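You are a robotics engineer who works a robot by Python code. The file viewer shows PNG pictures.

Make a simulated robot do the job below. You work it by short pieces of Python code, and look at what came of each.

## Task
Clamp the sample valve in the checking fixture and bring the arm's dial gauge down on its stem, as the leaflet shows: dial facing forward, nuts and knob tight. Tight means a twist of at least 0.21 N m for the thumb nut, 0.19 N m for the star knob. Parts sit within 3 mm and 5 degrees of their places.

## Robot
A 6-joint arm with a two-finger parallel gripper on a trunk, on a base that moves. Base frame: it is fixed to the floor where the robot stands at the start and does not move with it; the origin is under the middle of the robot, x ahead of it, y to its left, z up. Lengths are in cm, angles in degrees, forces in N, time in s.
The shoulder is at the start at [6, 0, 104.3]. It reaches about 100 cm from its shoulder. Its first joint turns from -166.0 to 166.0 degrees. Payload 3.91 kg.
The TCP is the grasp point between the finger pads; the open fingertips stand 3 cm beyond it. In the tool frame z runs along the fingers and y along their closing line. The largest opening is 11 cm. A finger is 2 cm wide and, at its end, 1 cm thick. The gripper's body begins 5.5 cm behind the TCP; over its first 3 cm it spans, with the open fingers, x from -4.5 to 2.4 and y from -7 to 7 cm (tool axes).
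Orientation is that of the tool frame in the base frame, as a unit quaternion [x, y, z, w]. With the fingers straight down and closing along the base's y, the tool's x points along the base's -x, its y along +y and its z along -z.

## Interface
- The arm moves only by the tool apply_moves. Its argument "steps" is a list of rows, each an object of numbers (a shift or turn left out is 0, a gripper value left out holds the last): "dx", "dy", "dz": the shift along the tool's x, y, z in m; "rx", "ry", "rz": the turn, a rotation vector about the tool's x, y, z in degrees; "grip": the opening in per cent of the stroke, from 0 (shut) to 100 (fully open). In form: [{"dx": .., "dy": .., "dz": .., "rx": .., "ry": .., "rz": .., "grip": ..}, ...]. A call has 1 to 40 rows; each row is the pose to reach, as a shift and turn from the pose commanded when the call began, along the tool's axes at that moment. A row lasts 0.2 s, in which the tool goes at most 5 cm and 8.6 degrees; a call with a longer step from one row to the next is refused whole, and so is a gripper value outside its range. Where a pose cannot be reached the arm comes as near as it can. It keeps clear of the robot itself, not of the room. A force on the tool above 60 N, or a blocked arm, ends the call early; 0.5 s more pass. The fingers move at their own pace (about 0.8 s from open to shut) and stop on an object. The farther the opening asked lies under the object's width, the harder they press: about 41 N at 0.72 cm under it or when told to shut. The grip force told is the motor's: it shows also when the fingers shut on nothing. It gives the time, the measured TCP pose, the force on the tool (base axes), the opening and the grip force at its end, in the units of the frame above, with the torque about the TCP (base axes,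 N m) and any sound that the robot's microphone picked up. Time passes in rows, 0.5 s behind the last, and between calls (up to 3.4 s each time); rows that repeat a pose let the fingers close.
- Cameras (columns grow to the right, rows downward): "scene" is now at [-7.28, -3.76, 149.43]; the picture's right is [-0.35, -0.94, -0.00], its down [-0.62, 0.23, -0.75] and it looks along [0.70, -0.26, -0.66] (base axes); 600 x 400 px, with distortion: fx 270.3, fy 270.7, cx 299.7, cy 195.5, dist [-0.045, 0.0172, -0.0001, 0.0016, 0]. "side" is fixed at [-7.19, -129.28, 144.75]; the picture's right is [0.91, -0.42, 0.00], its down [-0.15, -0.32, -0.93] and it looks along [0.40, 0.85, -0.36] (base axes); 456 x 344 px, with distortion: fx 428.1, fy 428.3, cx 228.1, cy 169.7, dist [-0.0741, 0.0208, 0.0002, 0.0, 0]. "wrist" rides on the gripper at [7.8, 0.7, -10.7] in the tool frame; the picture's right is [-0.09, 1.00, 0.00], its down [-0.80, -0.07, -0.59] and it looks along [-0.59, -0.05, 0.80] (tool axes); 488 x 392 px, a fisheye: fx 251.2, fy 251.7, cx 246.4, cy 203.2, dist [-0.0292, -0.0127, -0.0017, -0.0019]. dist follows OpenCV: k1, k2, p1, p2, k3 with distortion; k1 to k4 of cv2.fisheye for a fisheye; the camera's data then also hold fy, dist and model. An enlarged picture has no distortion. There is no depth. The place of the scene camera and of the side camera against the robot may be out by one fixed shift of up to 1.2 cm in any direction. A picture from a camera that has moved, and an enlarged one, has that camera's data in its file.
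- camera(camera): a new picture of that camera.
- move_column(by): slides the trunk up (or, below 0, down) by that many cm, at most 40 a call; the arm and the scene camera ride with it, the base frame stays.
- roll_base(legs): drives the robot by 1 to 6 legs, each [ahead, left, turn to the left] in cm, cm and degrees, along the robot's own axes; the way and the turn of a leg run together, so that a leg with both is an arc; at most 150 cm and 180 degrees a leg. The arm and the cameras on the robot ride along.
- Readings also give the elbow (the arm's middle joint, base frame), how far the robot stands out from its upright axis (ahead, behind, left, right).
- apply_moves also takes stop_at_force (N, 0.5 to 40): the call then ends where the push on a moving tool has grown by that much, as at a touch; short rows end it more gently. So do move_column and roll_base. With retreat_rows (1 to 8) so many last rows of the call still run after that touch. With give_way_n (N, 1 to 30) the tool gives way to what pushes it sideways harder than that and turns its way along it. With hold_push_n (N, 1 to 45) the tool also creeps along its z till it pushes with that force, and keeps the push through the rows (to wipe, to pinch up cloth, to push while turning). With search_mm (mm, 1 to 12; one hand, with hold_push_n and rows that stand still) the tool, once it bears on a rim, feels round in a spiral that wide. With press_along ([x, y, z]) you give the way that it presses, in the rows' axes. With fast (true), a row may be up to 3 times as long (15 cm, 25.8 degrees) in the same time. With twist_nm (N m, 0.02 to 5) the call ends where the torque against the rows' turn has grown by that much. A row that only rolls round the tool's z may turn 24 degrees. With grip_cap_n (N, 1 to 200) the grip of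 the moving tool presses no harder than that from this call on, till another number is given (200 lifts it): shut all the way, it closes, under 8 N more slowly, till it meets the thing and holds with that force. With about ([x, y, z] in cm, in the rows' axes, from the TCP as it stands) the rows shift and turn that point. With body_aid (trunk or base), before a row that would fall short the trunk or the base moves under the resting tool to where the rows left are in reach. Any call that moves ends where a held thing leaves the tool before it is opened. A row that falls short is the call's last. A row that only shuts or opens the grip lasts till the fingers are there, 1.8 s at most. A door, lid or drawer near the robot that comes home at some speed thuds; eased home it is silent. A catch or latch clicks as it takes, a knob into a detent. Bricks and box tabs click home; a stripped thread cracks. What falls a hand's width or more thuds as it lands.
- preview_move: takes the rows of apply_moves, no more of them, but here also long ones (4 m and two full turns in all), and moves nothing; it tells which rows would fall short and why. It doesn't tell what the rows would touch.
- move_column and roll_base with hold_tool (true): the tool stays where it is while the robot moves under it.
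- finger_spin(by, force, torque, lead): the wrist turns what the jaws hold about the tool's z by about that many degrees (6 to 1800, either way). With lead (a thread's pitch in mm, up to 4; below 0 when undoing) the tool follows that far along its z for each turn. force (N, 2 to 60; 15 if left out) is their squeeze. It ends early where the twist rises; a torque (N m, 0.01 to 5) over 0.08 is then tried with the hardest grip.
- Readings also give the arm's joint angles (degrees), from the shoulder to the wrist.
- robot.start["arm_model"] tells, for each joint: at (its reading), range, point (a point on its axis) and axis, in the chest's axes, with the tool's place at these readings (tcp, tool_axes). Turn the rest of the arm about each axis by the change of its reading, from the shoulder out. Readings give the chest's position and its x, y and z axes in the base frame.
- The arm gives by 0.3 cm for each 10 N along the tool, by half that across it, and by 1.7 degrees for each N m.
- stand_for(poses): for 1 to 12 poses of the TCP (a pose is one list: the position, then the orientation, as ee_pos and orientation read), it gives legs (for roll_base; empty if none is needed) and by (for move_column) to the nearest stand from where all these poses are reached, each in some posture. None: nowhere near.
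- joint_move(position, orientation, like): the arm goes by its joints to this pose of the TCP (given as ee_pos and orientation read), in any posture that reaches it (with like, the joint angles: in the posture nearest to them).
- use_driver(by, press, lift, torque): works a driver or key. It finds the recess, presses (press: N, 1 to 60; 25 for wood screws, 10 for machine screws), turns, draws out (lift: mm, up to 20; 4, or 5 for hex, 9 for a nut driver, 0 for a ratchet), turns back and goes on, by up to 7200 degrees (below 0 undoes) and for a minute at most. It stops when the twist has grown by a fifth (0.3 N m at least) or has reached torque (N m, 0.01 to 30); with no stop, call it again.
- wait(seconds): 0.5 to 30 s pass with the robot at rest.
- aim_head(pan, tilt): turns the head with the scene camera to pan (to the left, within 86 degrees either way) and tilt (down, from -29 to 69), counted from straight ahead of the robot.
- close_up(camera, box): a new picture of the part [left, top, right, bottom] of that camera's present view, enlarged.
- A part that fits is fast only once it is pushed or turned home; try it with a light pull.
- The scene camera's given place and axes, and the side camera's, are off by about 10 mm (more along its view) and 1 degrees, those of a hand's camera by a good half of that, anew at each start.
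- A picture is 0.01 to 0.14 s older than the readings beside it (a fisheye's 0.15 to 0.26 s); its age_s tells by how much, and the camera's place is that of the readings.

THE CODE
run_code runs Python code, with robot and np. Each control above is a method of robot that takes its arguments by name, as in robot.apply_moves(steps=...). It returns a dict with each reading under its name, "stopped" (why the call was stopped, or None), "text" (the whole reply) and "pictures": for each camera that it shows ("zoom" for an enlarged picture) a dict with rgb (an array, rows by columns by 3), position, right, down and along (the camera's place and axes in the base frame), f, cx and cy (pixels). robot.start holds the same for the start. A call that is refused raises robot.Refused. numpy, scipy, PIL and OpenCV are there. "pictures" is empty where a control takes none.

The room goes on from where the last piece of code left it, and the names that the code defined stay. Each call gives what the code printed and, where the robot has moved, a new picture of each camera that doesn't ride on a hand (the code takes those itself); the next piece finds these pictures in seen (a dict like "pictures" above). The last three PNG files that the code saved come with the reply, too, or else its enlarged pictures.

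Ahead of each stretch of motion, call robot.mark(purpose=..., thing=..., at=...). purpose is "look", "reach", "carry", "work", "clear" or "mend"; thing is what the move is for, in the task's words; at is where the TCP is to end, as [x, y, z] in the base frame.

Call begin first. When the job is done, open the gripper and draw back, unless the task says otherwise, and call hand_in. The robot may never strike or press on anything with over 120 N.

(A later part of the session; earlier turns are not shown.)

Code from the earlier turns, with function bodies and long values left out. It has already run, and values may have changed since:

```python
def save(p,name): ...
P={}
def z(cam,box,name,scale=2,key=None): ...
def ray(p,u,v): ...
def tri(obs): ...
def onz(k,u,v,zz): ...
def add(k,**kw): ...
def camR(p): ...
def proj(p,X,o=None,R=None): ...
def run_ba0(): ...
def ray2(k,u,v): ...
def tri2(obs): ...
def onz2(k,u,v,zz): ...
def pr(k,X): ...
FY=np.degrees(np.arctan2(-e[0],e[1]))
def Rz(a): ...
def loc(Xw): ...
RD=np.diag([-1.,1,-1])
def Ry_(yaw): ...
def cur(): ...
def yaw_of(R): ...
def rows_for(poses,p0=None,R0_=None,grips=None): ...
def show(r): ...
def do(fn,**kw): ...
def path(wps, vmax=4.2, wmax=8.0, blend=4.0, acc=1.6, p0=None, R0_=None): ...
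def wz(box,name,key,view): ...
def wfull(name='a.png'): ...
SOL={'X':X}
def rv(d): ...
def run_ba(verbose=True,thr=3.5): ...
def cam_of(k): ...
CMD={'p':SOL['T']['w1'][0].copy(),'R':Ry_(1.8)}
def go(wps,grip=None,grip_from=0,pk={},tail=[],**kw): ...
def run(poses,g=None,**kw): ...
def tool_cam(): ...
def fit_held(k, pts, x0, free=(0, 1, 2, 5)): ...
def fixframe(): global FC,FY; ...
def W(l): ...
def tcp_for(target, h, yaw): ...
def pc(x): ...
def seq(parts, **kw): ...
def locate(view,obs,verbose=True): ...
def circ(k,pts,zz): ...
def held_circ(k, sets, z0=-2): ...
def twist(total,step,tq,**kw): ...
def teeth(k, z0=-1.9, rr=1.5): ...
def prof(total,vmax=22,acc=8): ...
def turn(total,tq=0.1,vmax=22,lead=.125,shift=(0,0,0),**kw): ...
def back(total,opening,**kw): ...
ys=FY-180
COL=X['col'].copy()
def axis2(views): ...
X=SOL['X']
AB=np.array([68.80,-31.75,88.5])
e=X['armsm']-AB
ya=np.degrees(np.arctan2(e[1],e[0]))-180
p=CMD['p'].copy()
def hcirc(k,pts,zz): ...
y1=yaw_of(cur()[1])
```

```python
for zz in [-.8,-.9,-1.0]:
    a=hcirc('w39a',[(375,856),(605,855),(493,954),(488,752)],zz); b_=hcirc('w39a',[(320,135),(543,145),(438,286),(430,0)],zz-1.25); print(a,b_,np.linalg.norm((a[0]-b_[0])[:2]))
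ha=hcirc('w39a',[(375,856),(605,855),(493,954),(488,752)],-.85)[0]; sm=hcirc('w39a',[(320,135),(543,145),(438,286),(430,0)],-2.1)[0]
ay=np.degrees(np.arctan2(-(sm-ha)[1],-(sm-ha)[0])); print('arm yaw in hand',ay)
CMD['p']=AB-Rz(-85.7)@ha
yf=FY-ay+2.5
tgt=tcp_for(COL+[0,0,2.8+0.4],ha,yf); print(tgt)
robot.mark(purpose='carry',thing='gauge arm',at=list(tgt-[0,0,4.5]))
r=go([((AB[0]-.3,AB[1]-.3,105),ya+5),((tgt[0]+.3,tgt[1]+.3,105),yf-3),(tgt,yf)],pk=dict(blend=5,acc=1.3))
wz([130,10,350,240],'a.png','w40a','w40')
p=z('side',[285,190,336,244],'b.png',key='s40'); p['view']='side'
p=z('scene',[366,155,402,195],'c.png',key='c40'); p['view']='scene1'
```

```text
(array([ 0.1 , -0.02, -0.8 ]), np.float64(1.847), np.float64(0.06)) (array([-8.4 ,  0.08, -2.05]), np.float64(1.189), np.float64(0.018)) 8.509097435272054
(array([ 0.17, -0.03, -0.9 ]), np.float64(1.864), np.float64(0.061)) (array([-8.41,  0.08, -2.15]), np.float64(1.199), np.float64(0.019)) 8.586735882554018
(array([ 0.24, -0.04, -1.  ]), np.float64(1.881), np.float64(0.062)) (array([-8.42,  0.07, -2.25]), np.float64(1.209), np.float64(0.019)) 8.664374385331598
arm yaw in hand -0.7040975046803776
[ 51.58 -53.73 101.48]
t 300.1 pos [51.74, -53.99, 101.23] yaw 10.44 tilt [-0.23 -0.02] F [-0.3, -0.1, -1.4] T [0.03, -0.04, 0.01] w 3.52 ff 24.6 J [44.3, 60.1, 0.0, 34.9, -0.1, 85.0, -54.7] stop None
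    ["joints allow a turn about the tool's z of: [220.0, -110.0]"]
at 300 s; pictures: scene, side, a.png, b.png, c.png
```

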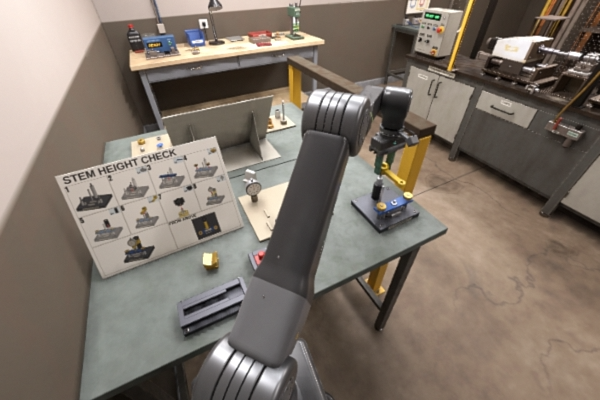

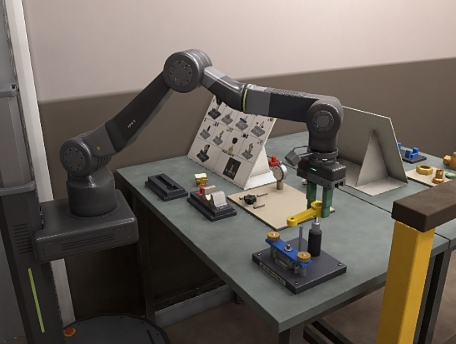

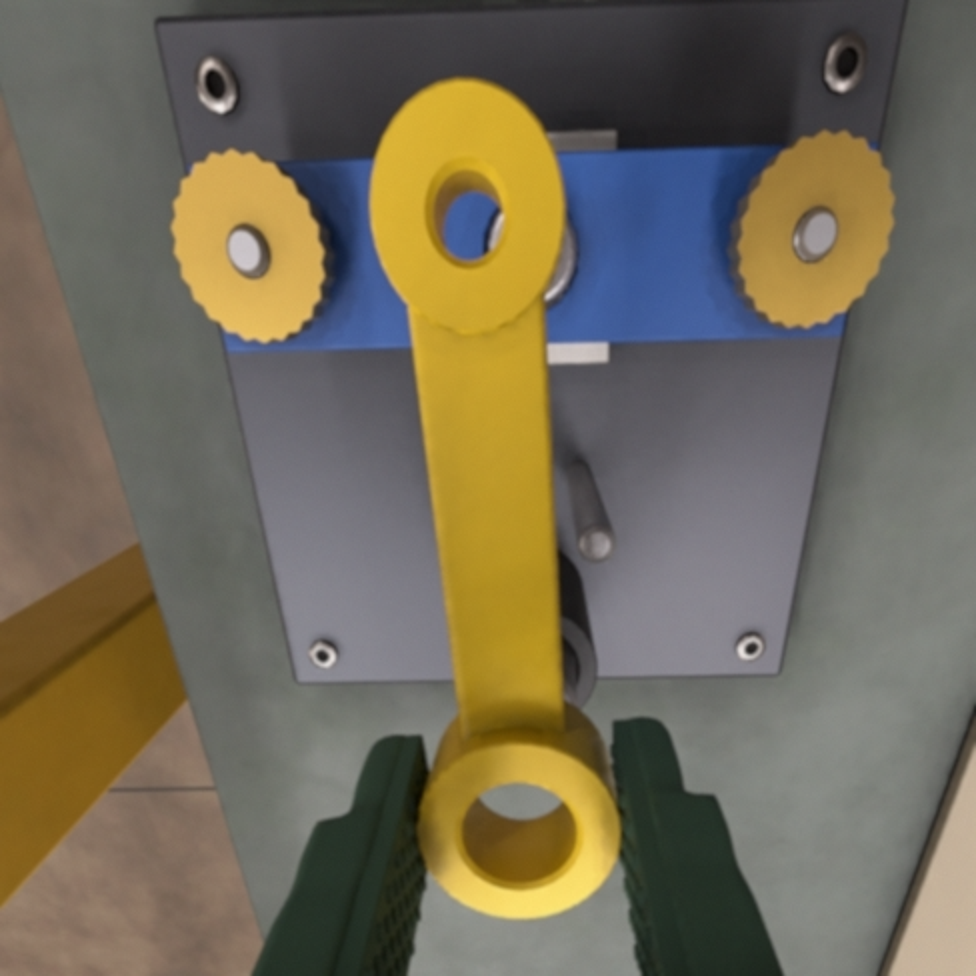

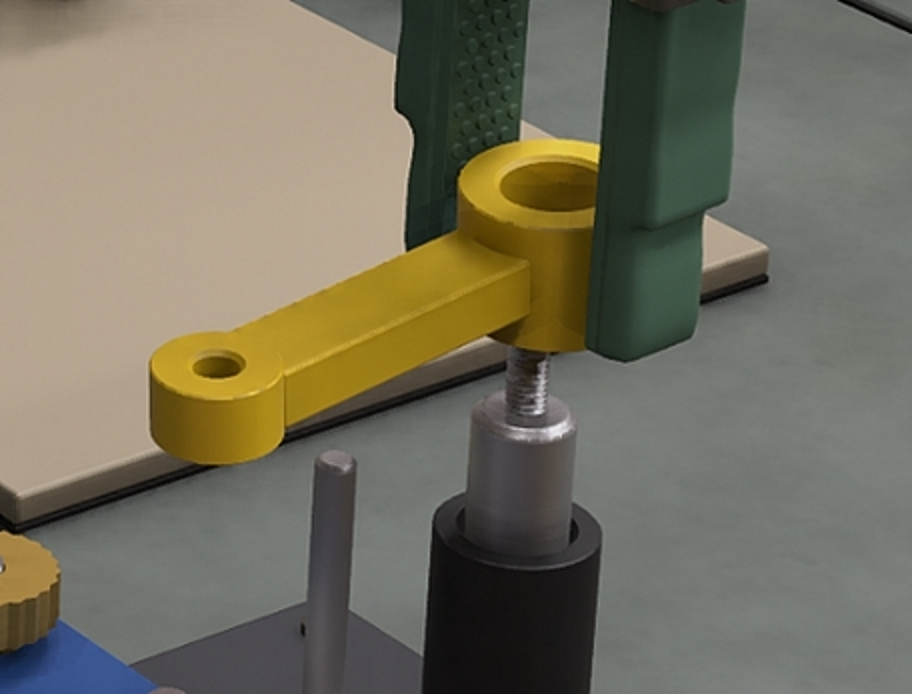

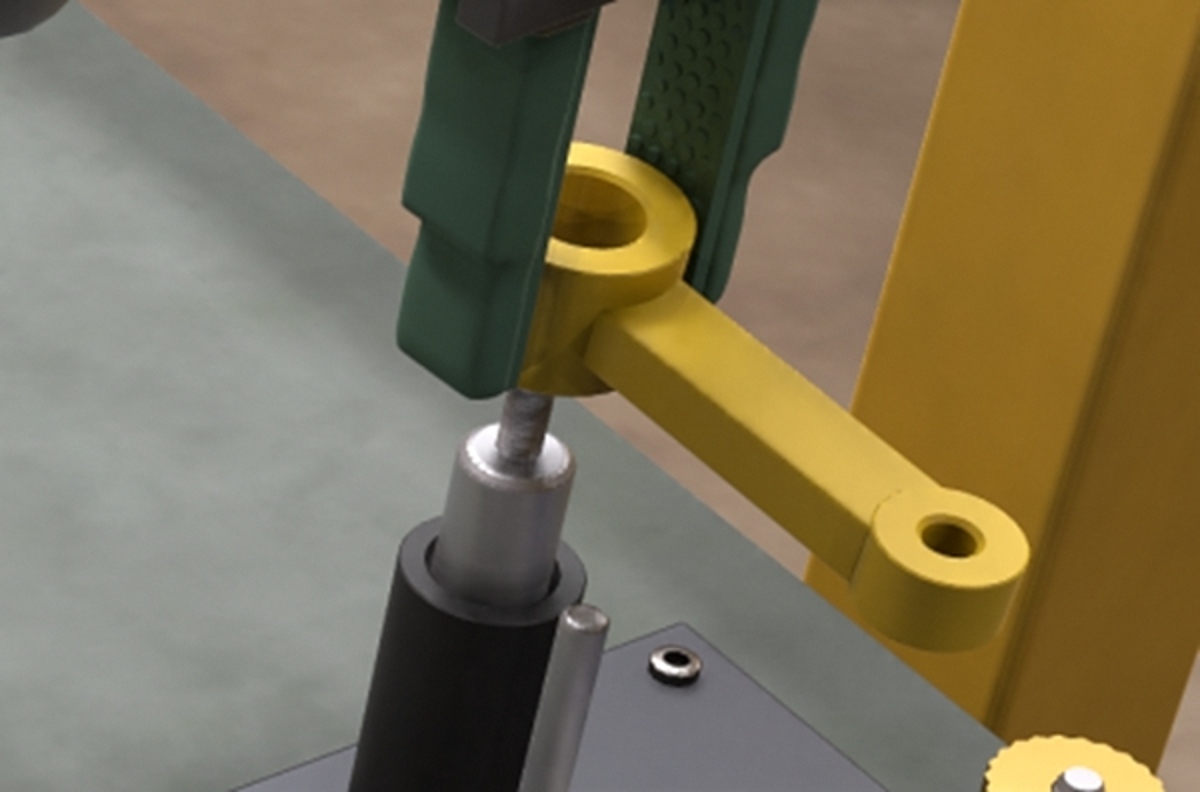

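```python
T=locate('w40',{'w40a':dict(FR=(215,84),FL=(846,63),BR=(322,654),BL=(751,647),pin=(596,544),studR=(245,250),studL=(820,233),cBR=(297,682),cBL=(780,673))})
hub=tri2([('w40a',519,833),('s40',556,183),('c40',586,203)]); sme=tri2([('w40a',468,213),('s40',216,364),('c40',951,536)])
print(hub,loc(hub[0]),sme,loc(sme[0]))
print('via hand',loc(T[0]+T[1]@RD@ha),loc(T[0]+T[1]@RD@sm),'col',loc(COL))
print(circ('s40',[(459,185),(548,139),(540,228),(490,217)],hub[0][2]),circ('c40',[(697,228),(577,142),(600,275),(660,263)],hub[0][2]))
```

```text
w40 tcp [ 51.77 -53.98 101.35] yaw 10.42 tilt [-0.15 -0.07] cmd [ 51.58 -53.73 101.48] res [ 0.3  0.3  0.2 -0.4  0.6  0.5 -0.2  0.5  1.  -1.1 -0.4  0.4  0.3 -0.3
 -0.7  0.2 -2.8  0.7]
(array([ 51.86, -53.99, 100.58]), [0.1, 0.02, 0.1]) [ 8.62 -0.3  13.87] (array([ 43.51, -55.4 ,  99.39]), [0.05, 0.02, 0.05]) [ 0.17 -0.72 12.67]
via hand [ 8.67 -0.3  13.79] [ 0.13 -0.74 12.56] col [ 8.52 -0.02 10.71]
(array([ 51.94, -54.17, 100.58]), np.float64(2.0144156948410252), np.float64(0.08366180928719036)) (array([ 51.99, -53.8 , 100.58]), np.float64(1.9540268548709072), np.float64(0.025615513958495928))
at 300 s; pictures: none, as the robot has not moved
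```

```python
CMD['p']=T[0].copy()
dl=Rz(FY)@np.array([-.09,.29,0]); p1=CMD['p']+dl
r=run([(p1-dl*.35-[0,0,.25],Ry_(yf)),(p1-[0,0,.8],Ry_(yf)),(p1-[0,0,1.45],Ry_(yf)),(p1-[0,0,1.8],Ry_(yf))])
wz([130,10,350,240],'a.png','w41a','w41')
p=z('side',[285,190,336,244],'b.png',key='s41'); p['view']='side'
p=z('scene',[366,155,402,195],'c.png',key='c41'); p['view']='scene1'
```

```text
t 301.4 pos [51.54, -53.69, 99.46] yaw 10.33 tilt [-0.11 -0.01] F [0.8, 0.2, -1.7] T [-0.01, -0.06, -0.02] w 3.52 ff 24.2 J [44.3, 60.3, 0.0, 37.5, -0.1, 82.2, -54.6] stop None
    ["joints allow a turn about the tool's z of: [220.0, -110.0]"]
at 301 s; pictures: scene, side, a.png, b.png, c.png
```

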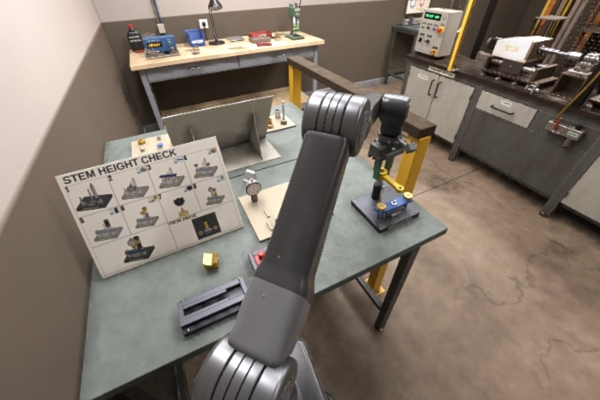

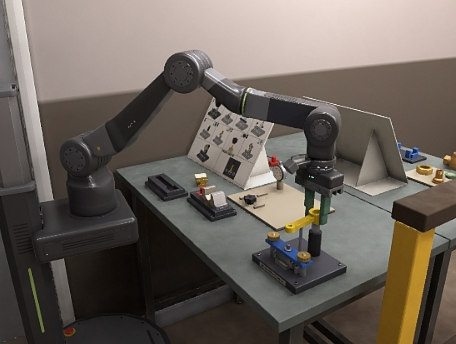

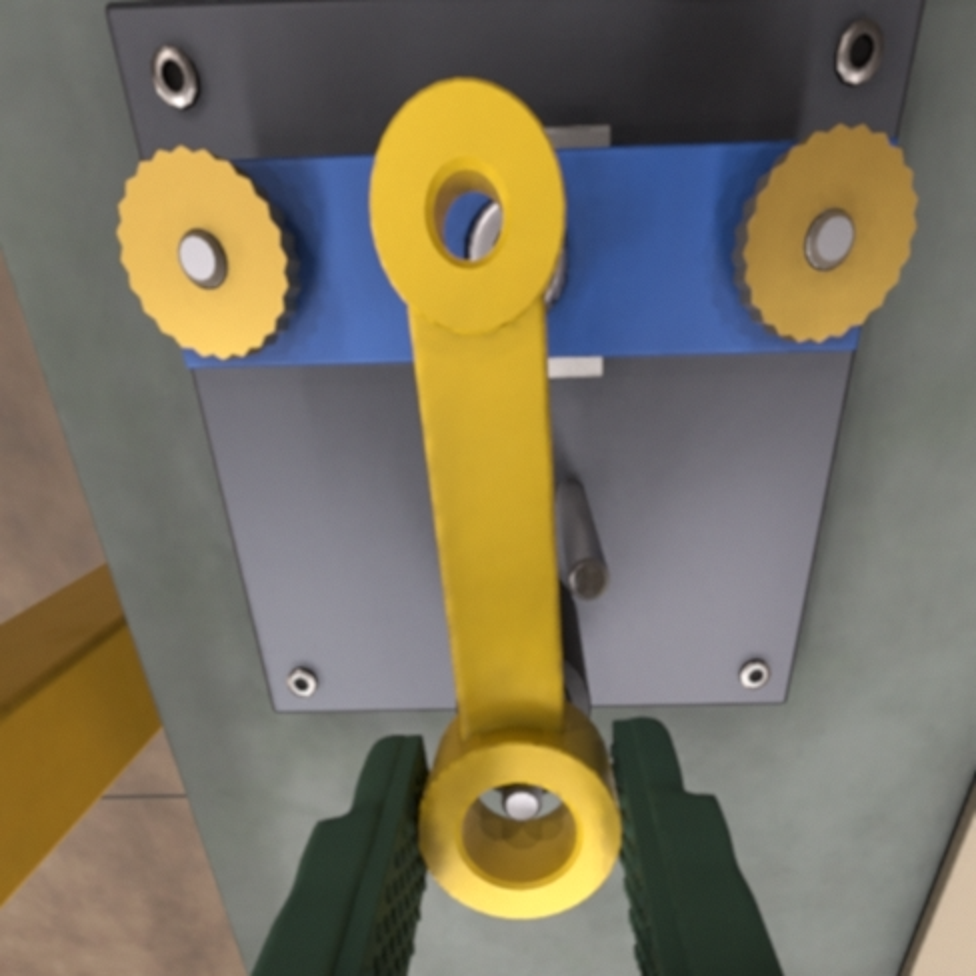

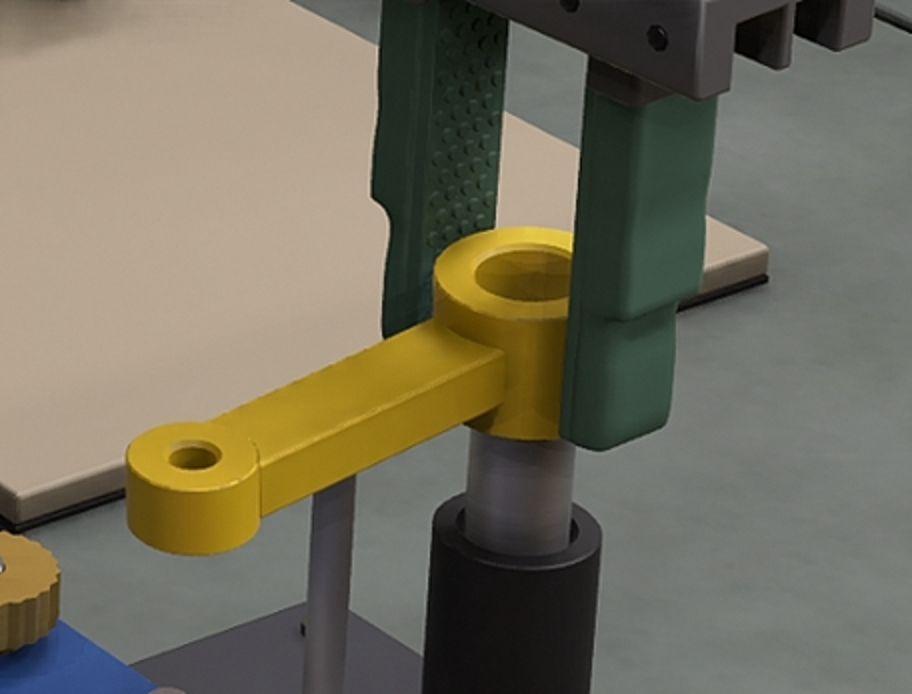

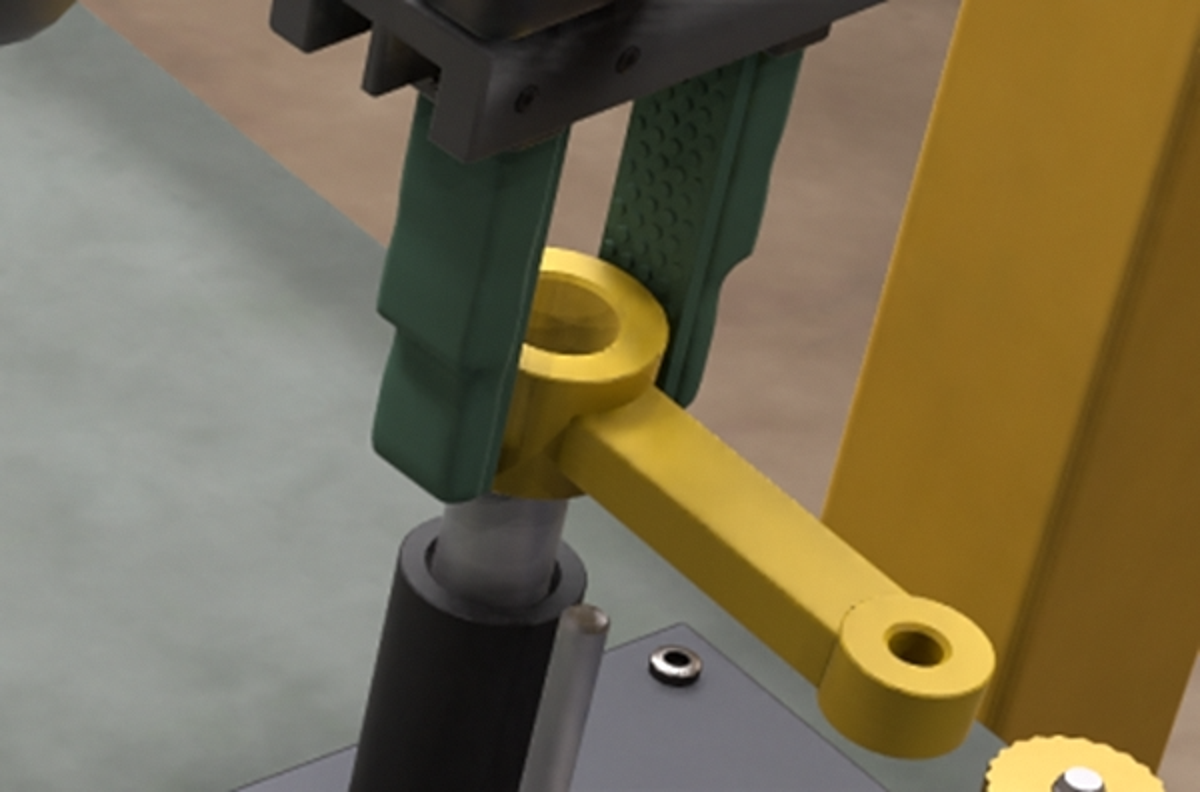

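```python
T=locate('w41',{'w41a':dict(FR=(173,75),FL=(862,51),BR=(302,682),BL=(755,675),pin=(589,580),studR=(199,257),studL=(833,238),cBR=(274,711),cBL=(786,702),col=(522,804))})
hub=tri2([('w41a',519,833),('s41',531,272),('c41',559,312)]); sme=tri2([('w41a',468,213),('s41',192,455),('c41',917,644)])
print(loc(hub[0]),hub[1],loc(sme[0]),sme[1])
print('via hand',loc(T[0]+T[1]@RD@ha),loc(T[0]+T[1]@RD@sm),'col',loc(COL))
```

```text
w41 tcp [ 51.54 -53.75  99.46] yaw 10.38 tilt [-0.12 -0.02] cmd [ 51.64 -53.71  99.55] res [ 0.6  0.4 -0.7 -0.1 -0.3  0.4  0.2 -0.2  0.2 -1.  -0.7  0.8  2.8 -0.3
  0.8 -0.4 -2.9 -0.6 -0.9  0.7]
[ 8.42 -0.03 11.94] [0.07, 0.01, 0.06] [-0.04 -0.43 10.76] [0.05, 0.01, 0.06]
via hand [ 8.47 -0.04 11.9 ] [-0.07 -0.47 10.67] col [ 8.52 -0.02 10.71]
at 301 s; pictures: none, as the robot has not moved
```

```python
CMD['p']=T[0].copy(); p1=CMD['p']+Rz(FY)@np.array([.07,.01,0])
hs_=[.1,.25,.45,.7,1.0,1.3,1.6,1.9,2.15,2.35,2.5,2.62,2.74,2.86]
r=run([(p1-[0,0,h],Ry_(yf-2.5*np.clip((h-1.0)/1.35,0,1))) for h in hs_],stop_at_force=8)
wz([130,10,350,240],'a.png','w42a','w42')
p=z('side',[280,205,336,262],'b.png',key='s42'); p['view']='side'
p=z('scene',[366,165,402,205],'c.png',key='c42'); p['view']='scene1'
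```

```text
t 304.5 pos [51.63, -53.75, 97.35] yaw 7.80 tilt [-0.23 -0.02] F [0.2, -0.3, 0.9] T [-0.05, 0.12, 0.02] w 3.52 ff 23.8 J [44.2, 61.5, 0.0, 38.7, -0.2, 80.0, -52.1] stop stopped in row 13: the force on the tool changed by as much as was asked; the commanded pose now lies on the row's line, as far along as the tool got
    ["joints allow a turn about the tool's z of: [220.0, -120.0]", "stopped in row 13: the force on the tool changed by as much as was asked; the commanded pose now lies on the row's line, as far along as the tool got"]
at 305 s; pictures: scene, side, a.png, b.png, c.png
```

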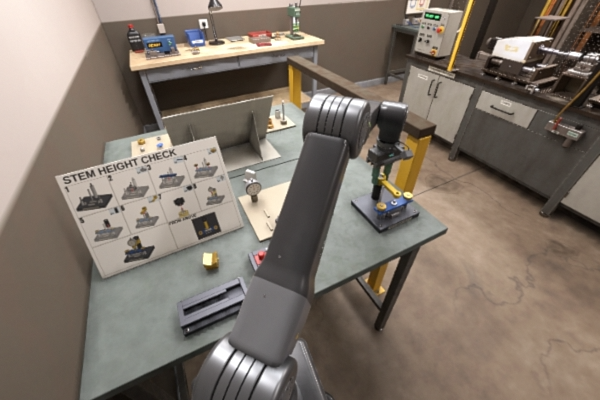

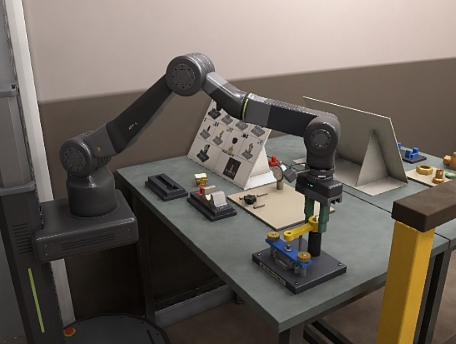

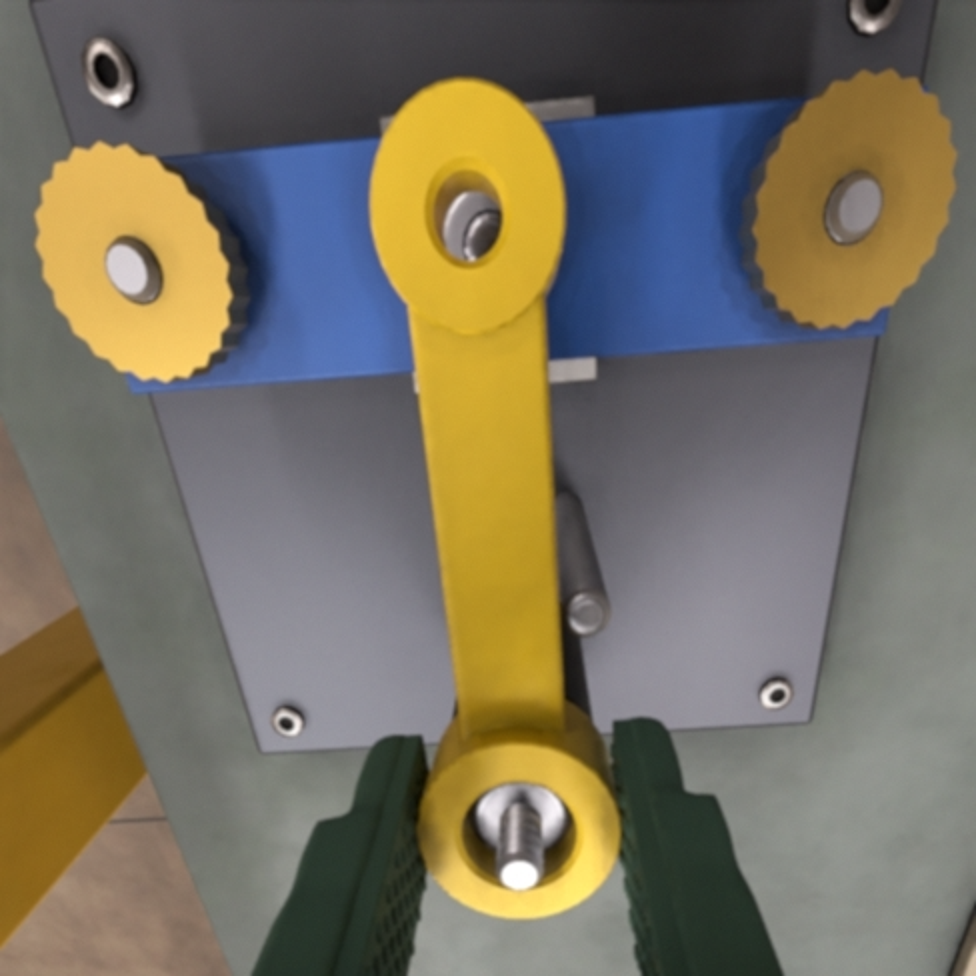

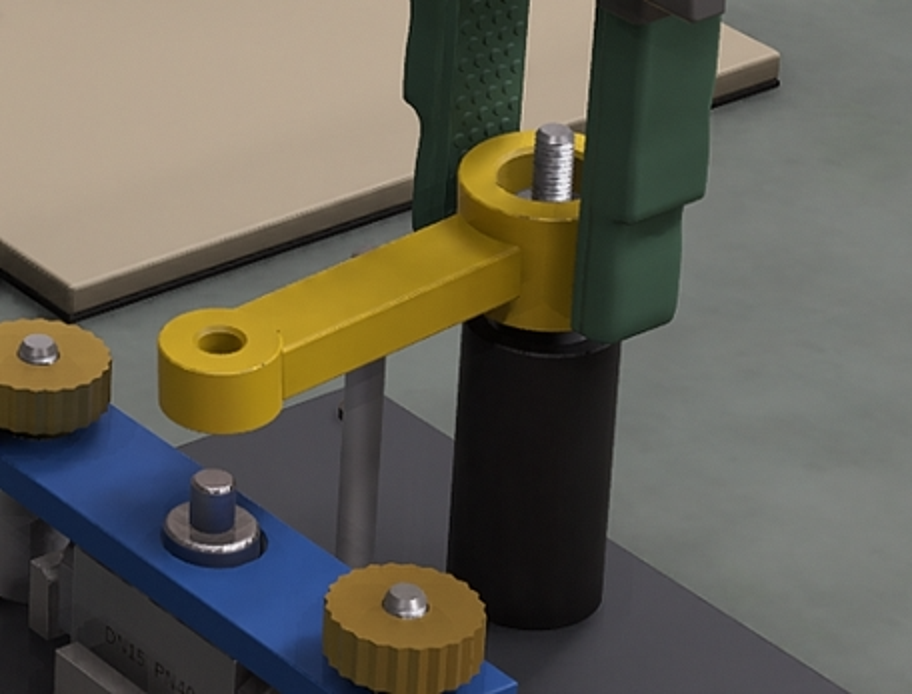

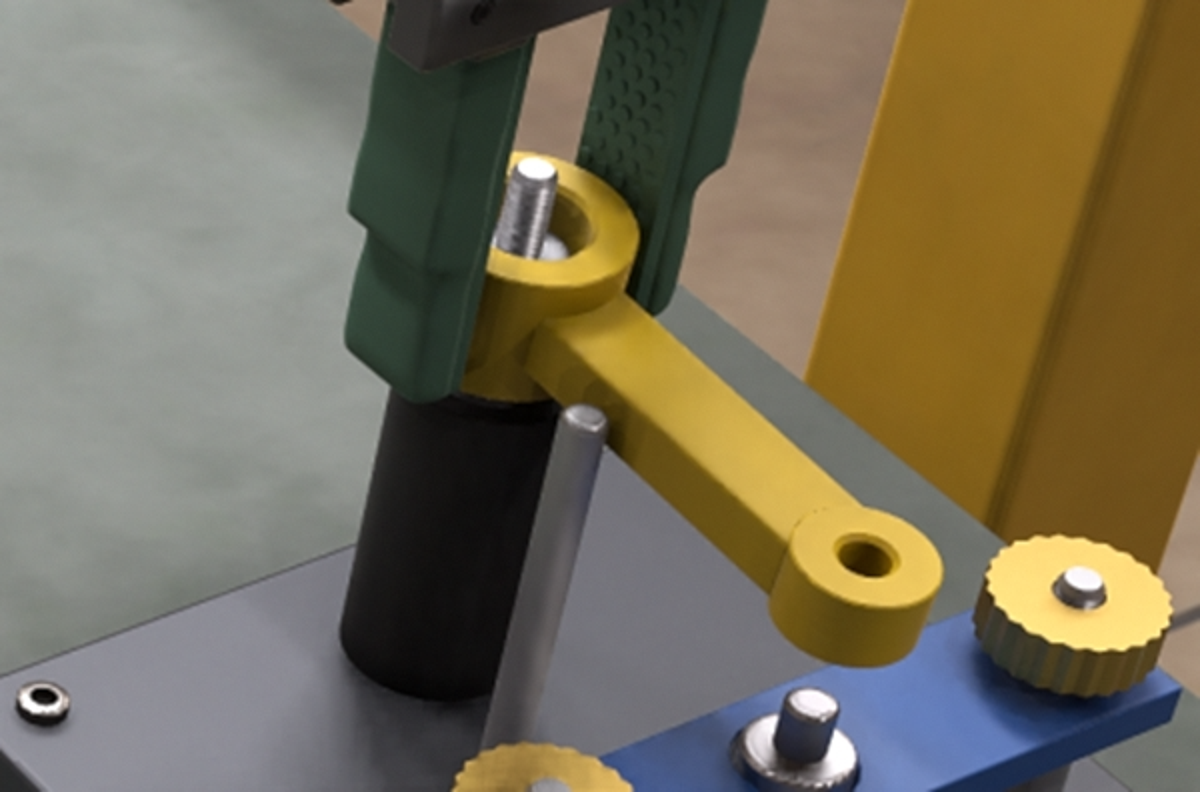

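```python
T=locate('w42',{'w42a':dict(FR=(107,72),BR=(288,721),BL=(776,694),pin=(586,614),studR=(127,268),studL=(860,204),cBR=(260,751),cBL=(810,720),col=(519,875))})
hub=tri2([('w42a',519,833),('s42',548,175),('c42',531,217)]); sme=tri2([('w42a',468,213),('s42',220,340),('c42',866,555)])
print(loc(hub[0]),hub[1],loc(sme[0]),sme[1])
print('via hand',loc(T[0]+T[1]@RD@ha),loc(T[0]+T[1]@RD@sm),'col',loc(COL))
wz([225,115,285,175],'a.png','w42b','w42')
p=z('side',[298,216,328,240],'b.png',key='s42b'); p['view']='side'
r=do('wait',seconds=0.5)
```

```text
w42 tcp [ 51.56 -53.71  97.26] yaw 7.85 tilt [-0.21 -0.04] cmd [ 51.63 -53.75  97.35] res [-0.5 -0.9 -0.6  0.7  1.2 -0.1  0.6 -1.  -0.1  1.8  0.6  0.2  1.2  0.8
 -1.5  0.5 -1.  -1.4]
[8.45 0.01 9.74] [0.08, 0.02, 0.09] [-0.01 -0.04  8.61] [0.06, 0.03, 0.07]
via hand [ 8.5  -0.01  9.7 ] [-0.06 -0.07  8.48] col [ 8.52 -0.02 10.71]
t 305.0 pos [51.63, -53.74, 97.35] yaw 7.80 tilt [-0.22 -0.13] F [-1.2, -0.8, -0.8] T [0.02, 0.17, -0.05] w 3.52 ff 24.3 J [44.2, 61.4, 0.0, 39.0, -0.3, 79.6, -51.9] stop None
    ['mean force: [-0.76, -1.02, -0.32]']
at 305 s; pictures: scene, side, a.png, b.png
```

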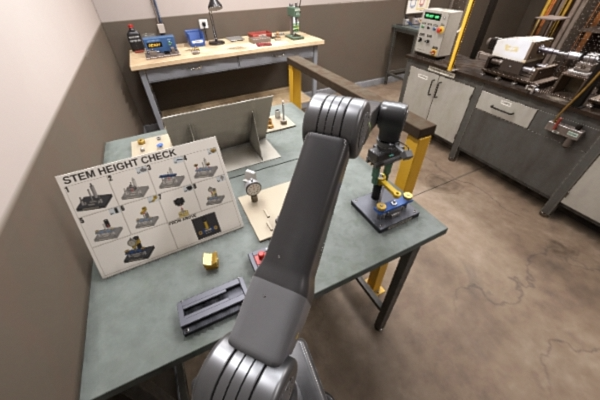

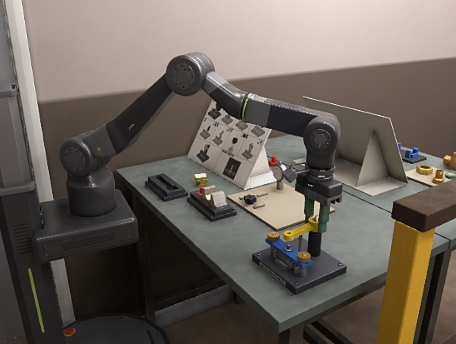

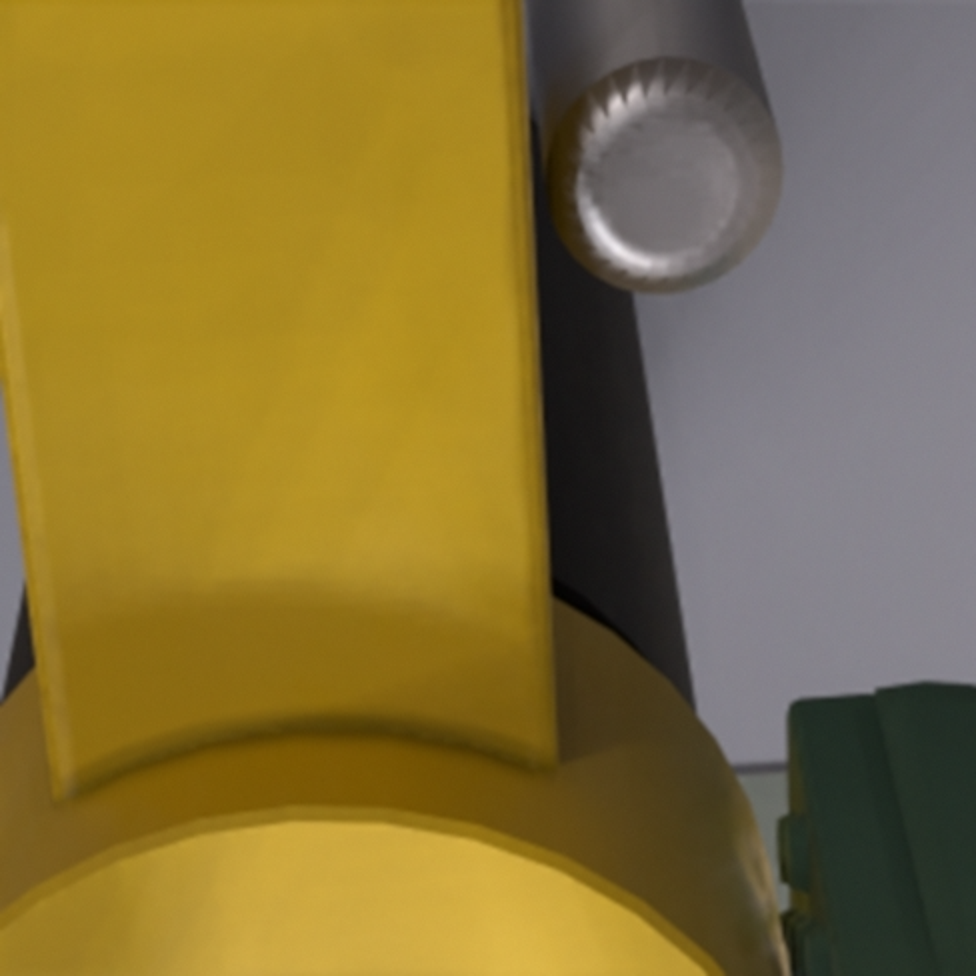

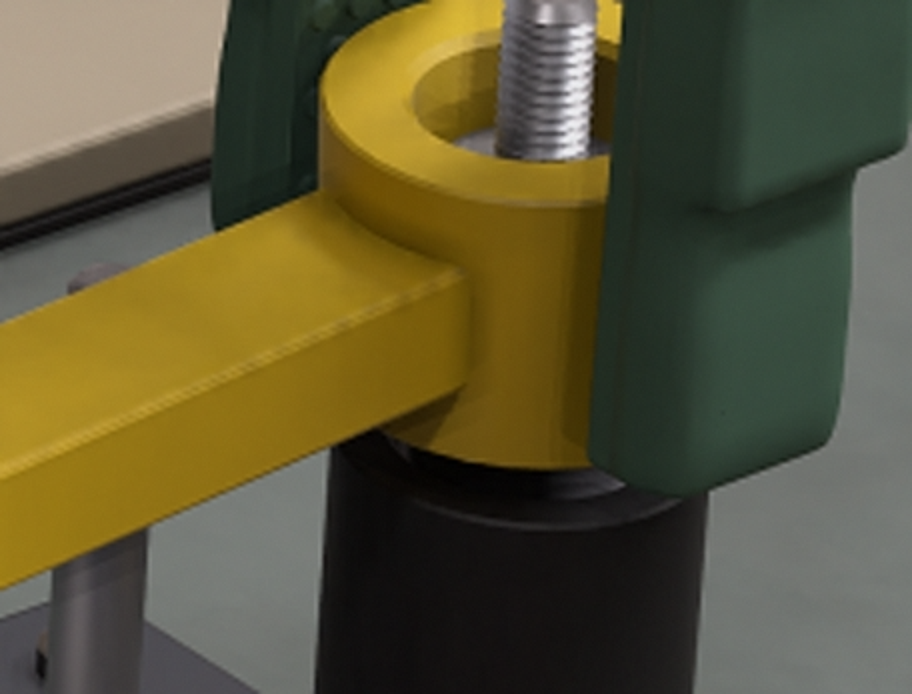

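```python
a=tri2([('w42a',462,738),('s42',520,249)]); b=tri2([('w42a',408,306),('s42',282,354)]); print(loc(a[0]),a[1],loc(b[0]),b[1])
d=loc(a[0])-loc(b[0]); print('slope',np.degrees(np.arctan2(d[2],d[0])))
# the beam's near top edge as seen from the side, cut with the upright plane of its side face
def onplane(k,u,v,yl):
    o,dd=ray2(k,u,v); ol=loc(o); dl=Rz(-FY)@dd; return ol+dl*(yl-ol[1])/dl[1]
for pts in [[(466,268),(0,474)],[(466,381),(0,588)]]:
    A,B=[onplane('s42b',u,v,-.93) for u,v in pts]; print(A,B,np.degrees(np.arctan2((A-B)[2],(A-B)[0])))
```

```text
[ 6.88 -0.92  8.93] [0.02, 0.02] [ 0.79 -0.96  8.46] [0.0, 0.0]
slope 4.353827657711069
[ 6.88 -0.93  8.98] [ 1.84 -0.93  8.57] 4.669625980589417
[ 6.97 -0.93  7.89] [ 1.91 -0.93  7.49] 4.495057982105934
at 305 s; pictures: none, as the robot has not moved
```

```python
robot.mark(purpose='carry',thing='gauge arm',at=[51.8,-53.7,96.7])
CMD['p']=T[0].copy(); CMD['R']=Ry_(7.6)
piv=W([8.5,-.02,8.2]); ax=Rz(FY)@np.array([0,1.,0])
def tipped(a,h): 
    Q=rv(ax*a); return (piv+Q@(CMD['p']-piv)-[0,0,h],Q@CMD['R'])
poses=[tipped(a,h) for a,h in [(1,0),(2.2,0),(3.4,.03),(4.2,.12),(4.3,.28),(4.3,.44),(4.3,.58),(4.3,.7),(4.3,.8)]]
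r=run(poses,stop_at_force=9)
p=z('side',[298,216,328,240],'a.png',key='s43b'); p['view']='side'
wz([130,10,350,240],'b.png','w43a','w43')
```

```text
t 307.0 pos [51.78, -53.72, 96.66] yaw 7.69 tilt [-4.1 -0.5] F [-1.4, 0.2, -0.3] T [-0.01, 0.04, 0.0] w 3.52 ff 24.6 J [43.3, 63.3, 0.0, 36.8, -3.1, 82.4, -50.6] stop None
    ["joints allow a turn about the tool's z of: [220.0, -120.0]"]
at 307 s; pictures: scene, side, a.png, b.png
```

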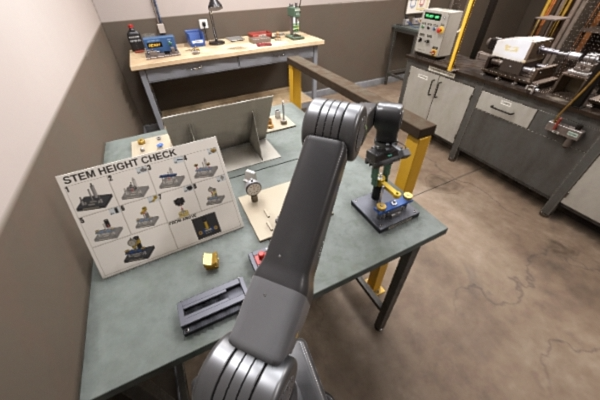

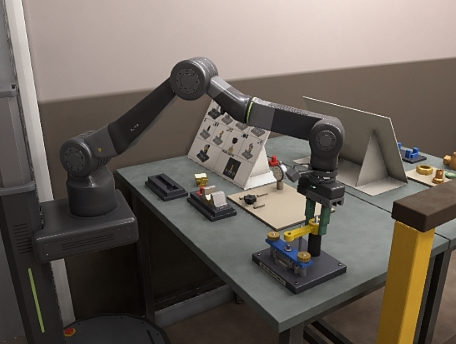

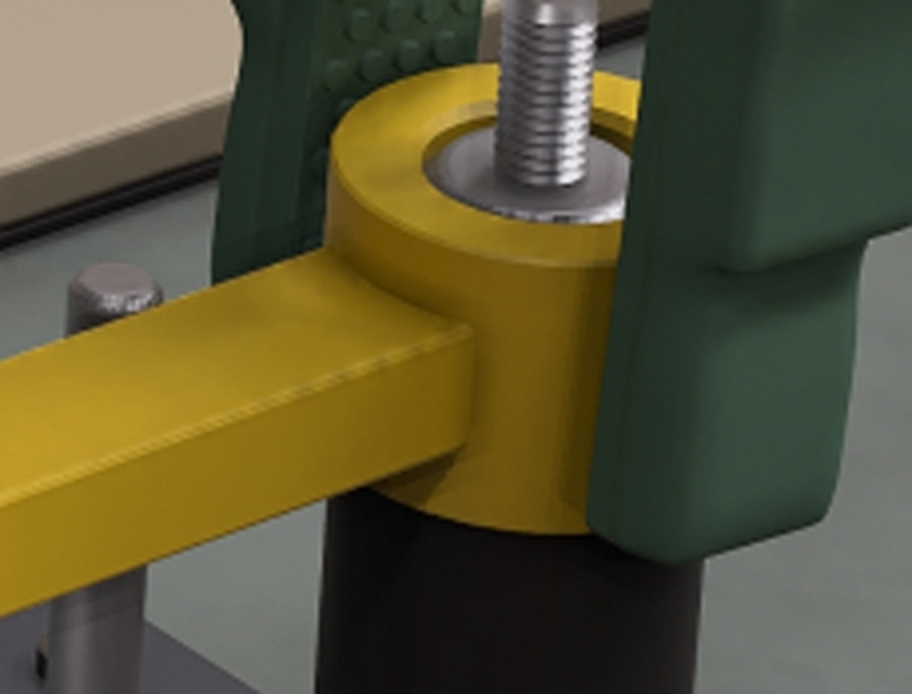

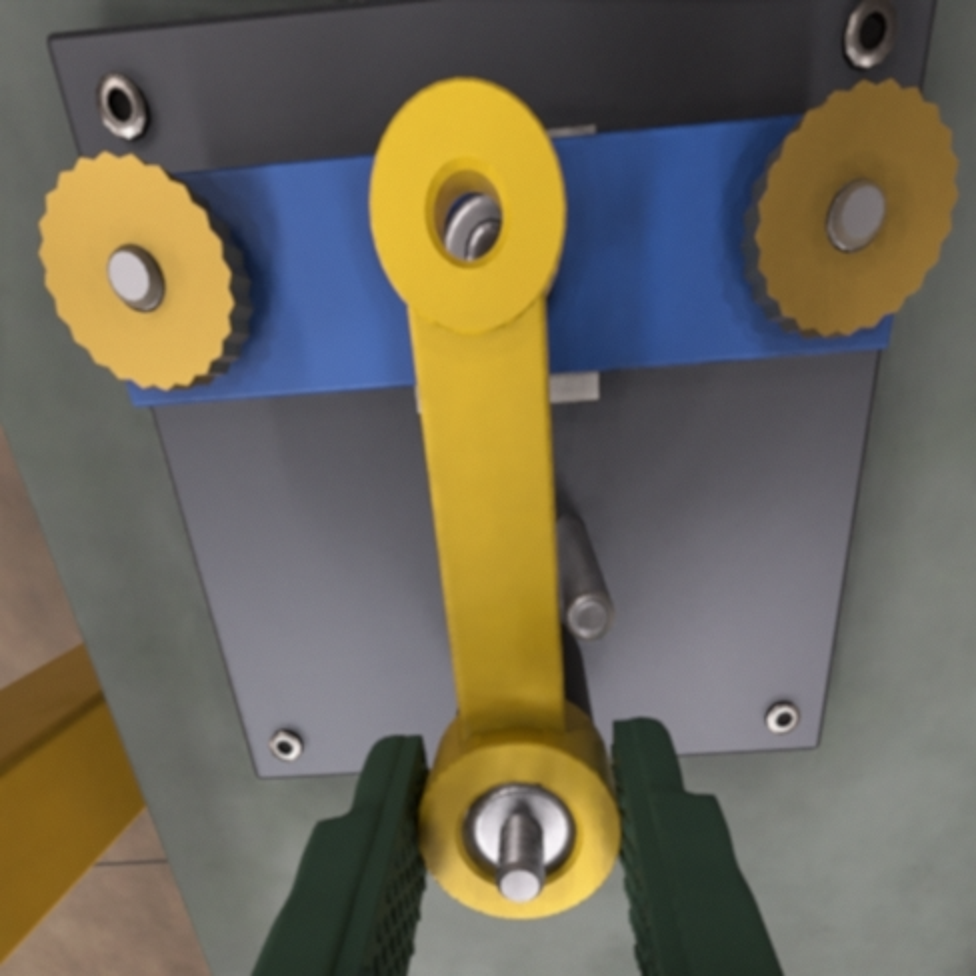

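```python
KN=SOL['X']['knob'].copy()
for k,pts in {'w1B':[(708,291),(822,319),(878,447),(815,534),(705,507),(646,391)],'cV':[(872,522),(955,408),(1120,402),(955,618),(1130,612)],'w6c':[(630,382),(724,392),(806,545),(770,630),(690,621),(606,497)]}.items():
    for u,v in pts:
        d=onz2(k,u,v,KN[2])-KN; print(k,'r %.2f'%np.linalg.norm(d[:2]),'ang %.1f'%(np.degrees(np.arctan2(d[1],d[0]))%60))
p=z('side',[238,186,268,212],'a.png',key='sK'); p['view']='side'
```

```text
w1B r 2.02 ang 11.2
w1B r 2.09 ang 15.3
w1B r 2.10 ang 15.0
w1B r 2.05 ang 13.9
w1B r 2.06 ang 13.2
w1B r 2.05 ang 14.1
cV r 2.07 ang 15.4
cV r 2.11 ang 13.3
cV r 2.05 ang 14.0
cV r 2.05 ang 12.3
cV r 2.09 ang 13.7
w6c r 2.02 ang 11.4
w6c r 1.97 ang 19.3
w6c r 2.13 ang 6.8
w6c r 2.13 ang 13.9
w6c r 1.98 ang 20.0
w6c r 2.00 ang 8.9
at 307 s; pictures: a.png
```

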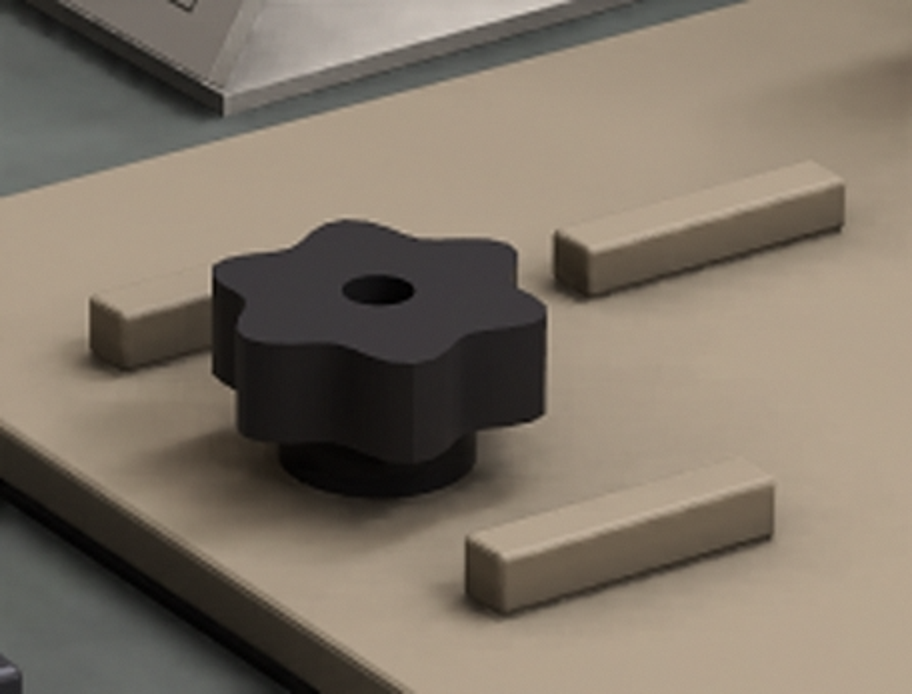

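```python
yk=13.7
p,R=cur(); CMD['p']=np.array([51.75,-53.71,96.5]); p=CMD['p'].copy()
robot.mark(purpose='clear',thing='gauge arm',at=[p[0],p[1],103])
seq([('grip',5.0)])
robot.mark(purpose='reach',thing='star knob',at=[KN[0],KN[1],89.8])
r=go([((p[0],p[1],105.5),8.5),((KN[0],KN[1]-2,102),yk),((KN[0],KN[1],95),yk),((KN[0],KN[1],92.3),yk)],pk=dict(blend=4,acc=1.3),grip=5.4,grip_from=.4)
wfull()
wz([195,110,295,210],'b.png','w44b','w44')
p=z('side',[280,205,336,262],'c.png',key='s44'); p['view']='side'
```

```text
t 307.8 pos [51.88, -53.57, 96.45] yaw 7.70 tilt [-4.11 -0.39] F [0.2, -0.2, -0.2] T [-0.01, 0.01, 0.0] w 5.04 ff 0.0 J [43.3, 63.4, 0.0, 36.8, -3.1, 82.4, -50.6] stop None
    ['mean force: [-0.46, -0.2, 0.59]', "joints allow a turn about the tool's z of: [220.0, -120.0]"]
t 311.3 pos [52.04, -18.7, 92.37] yaw 13.78 tilt [ 0.15 -0.33] F [0.6, 1.2, -0.6] T [0.0, 0.01, 0.03] w 5.45 ff 0.2 J [14.5, 41.3, 0.0, 88.7, -0.3, 49.7, -28.1] stop None
    ["joints allow a turn about the tool's z of: [200.0, -140.0]"]
cam in tool [  7.81   0.67 -10.79]
at 311 s; pictures: scene, side, a.png, b.png, c.png
```

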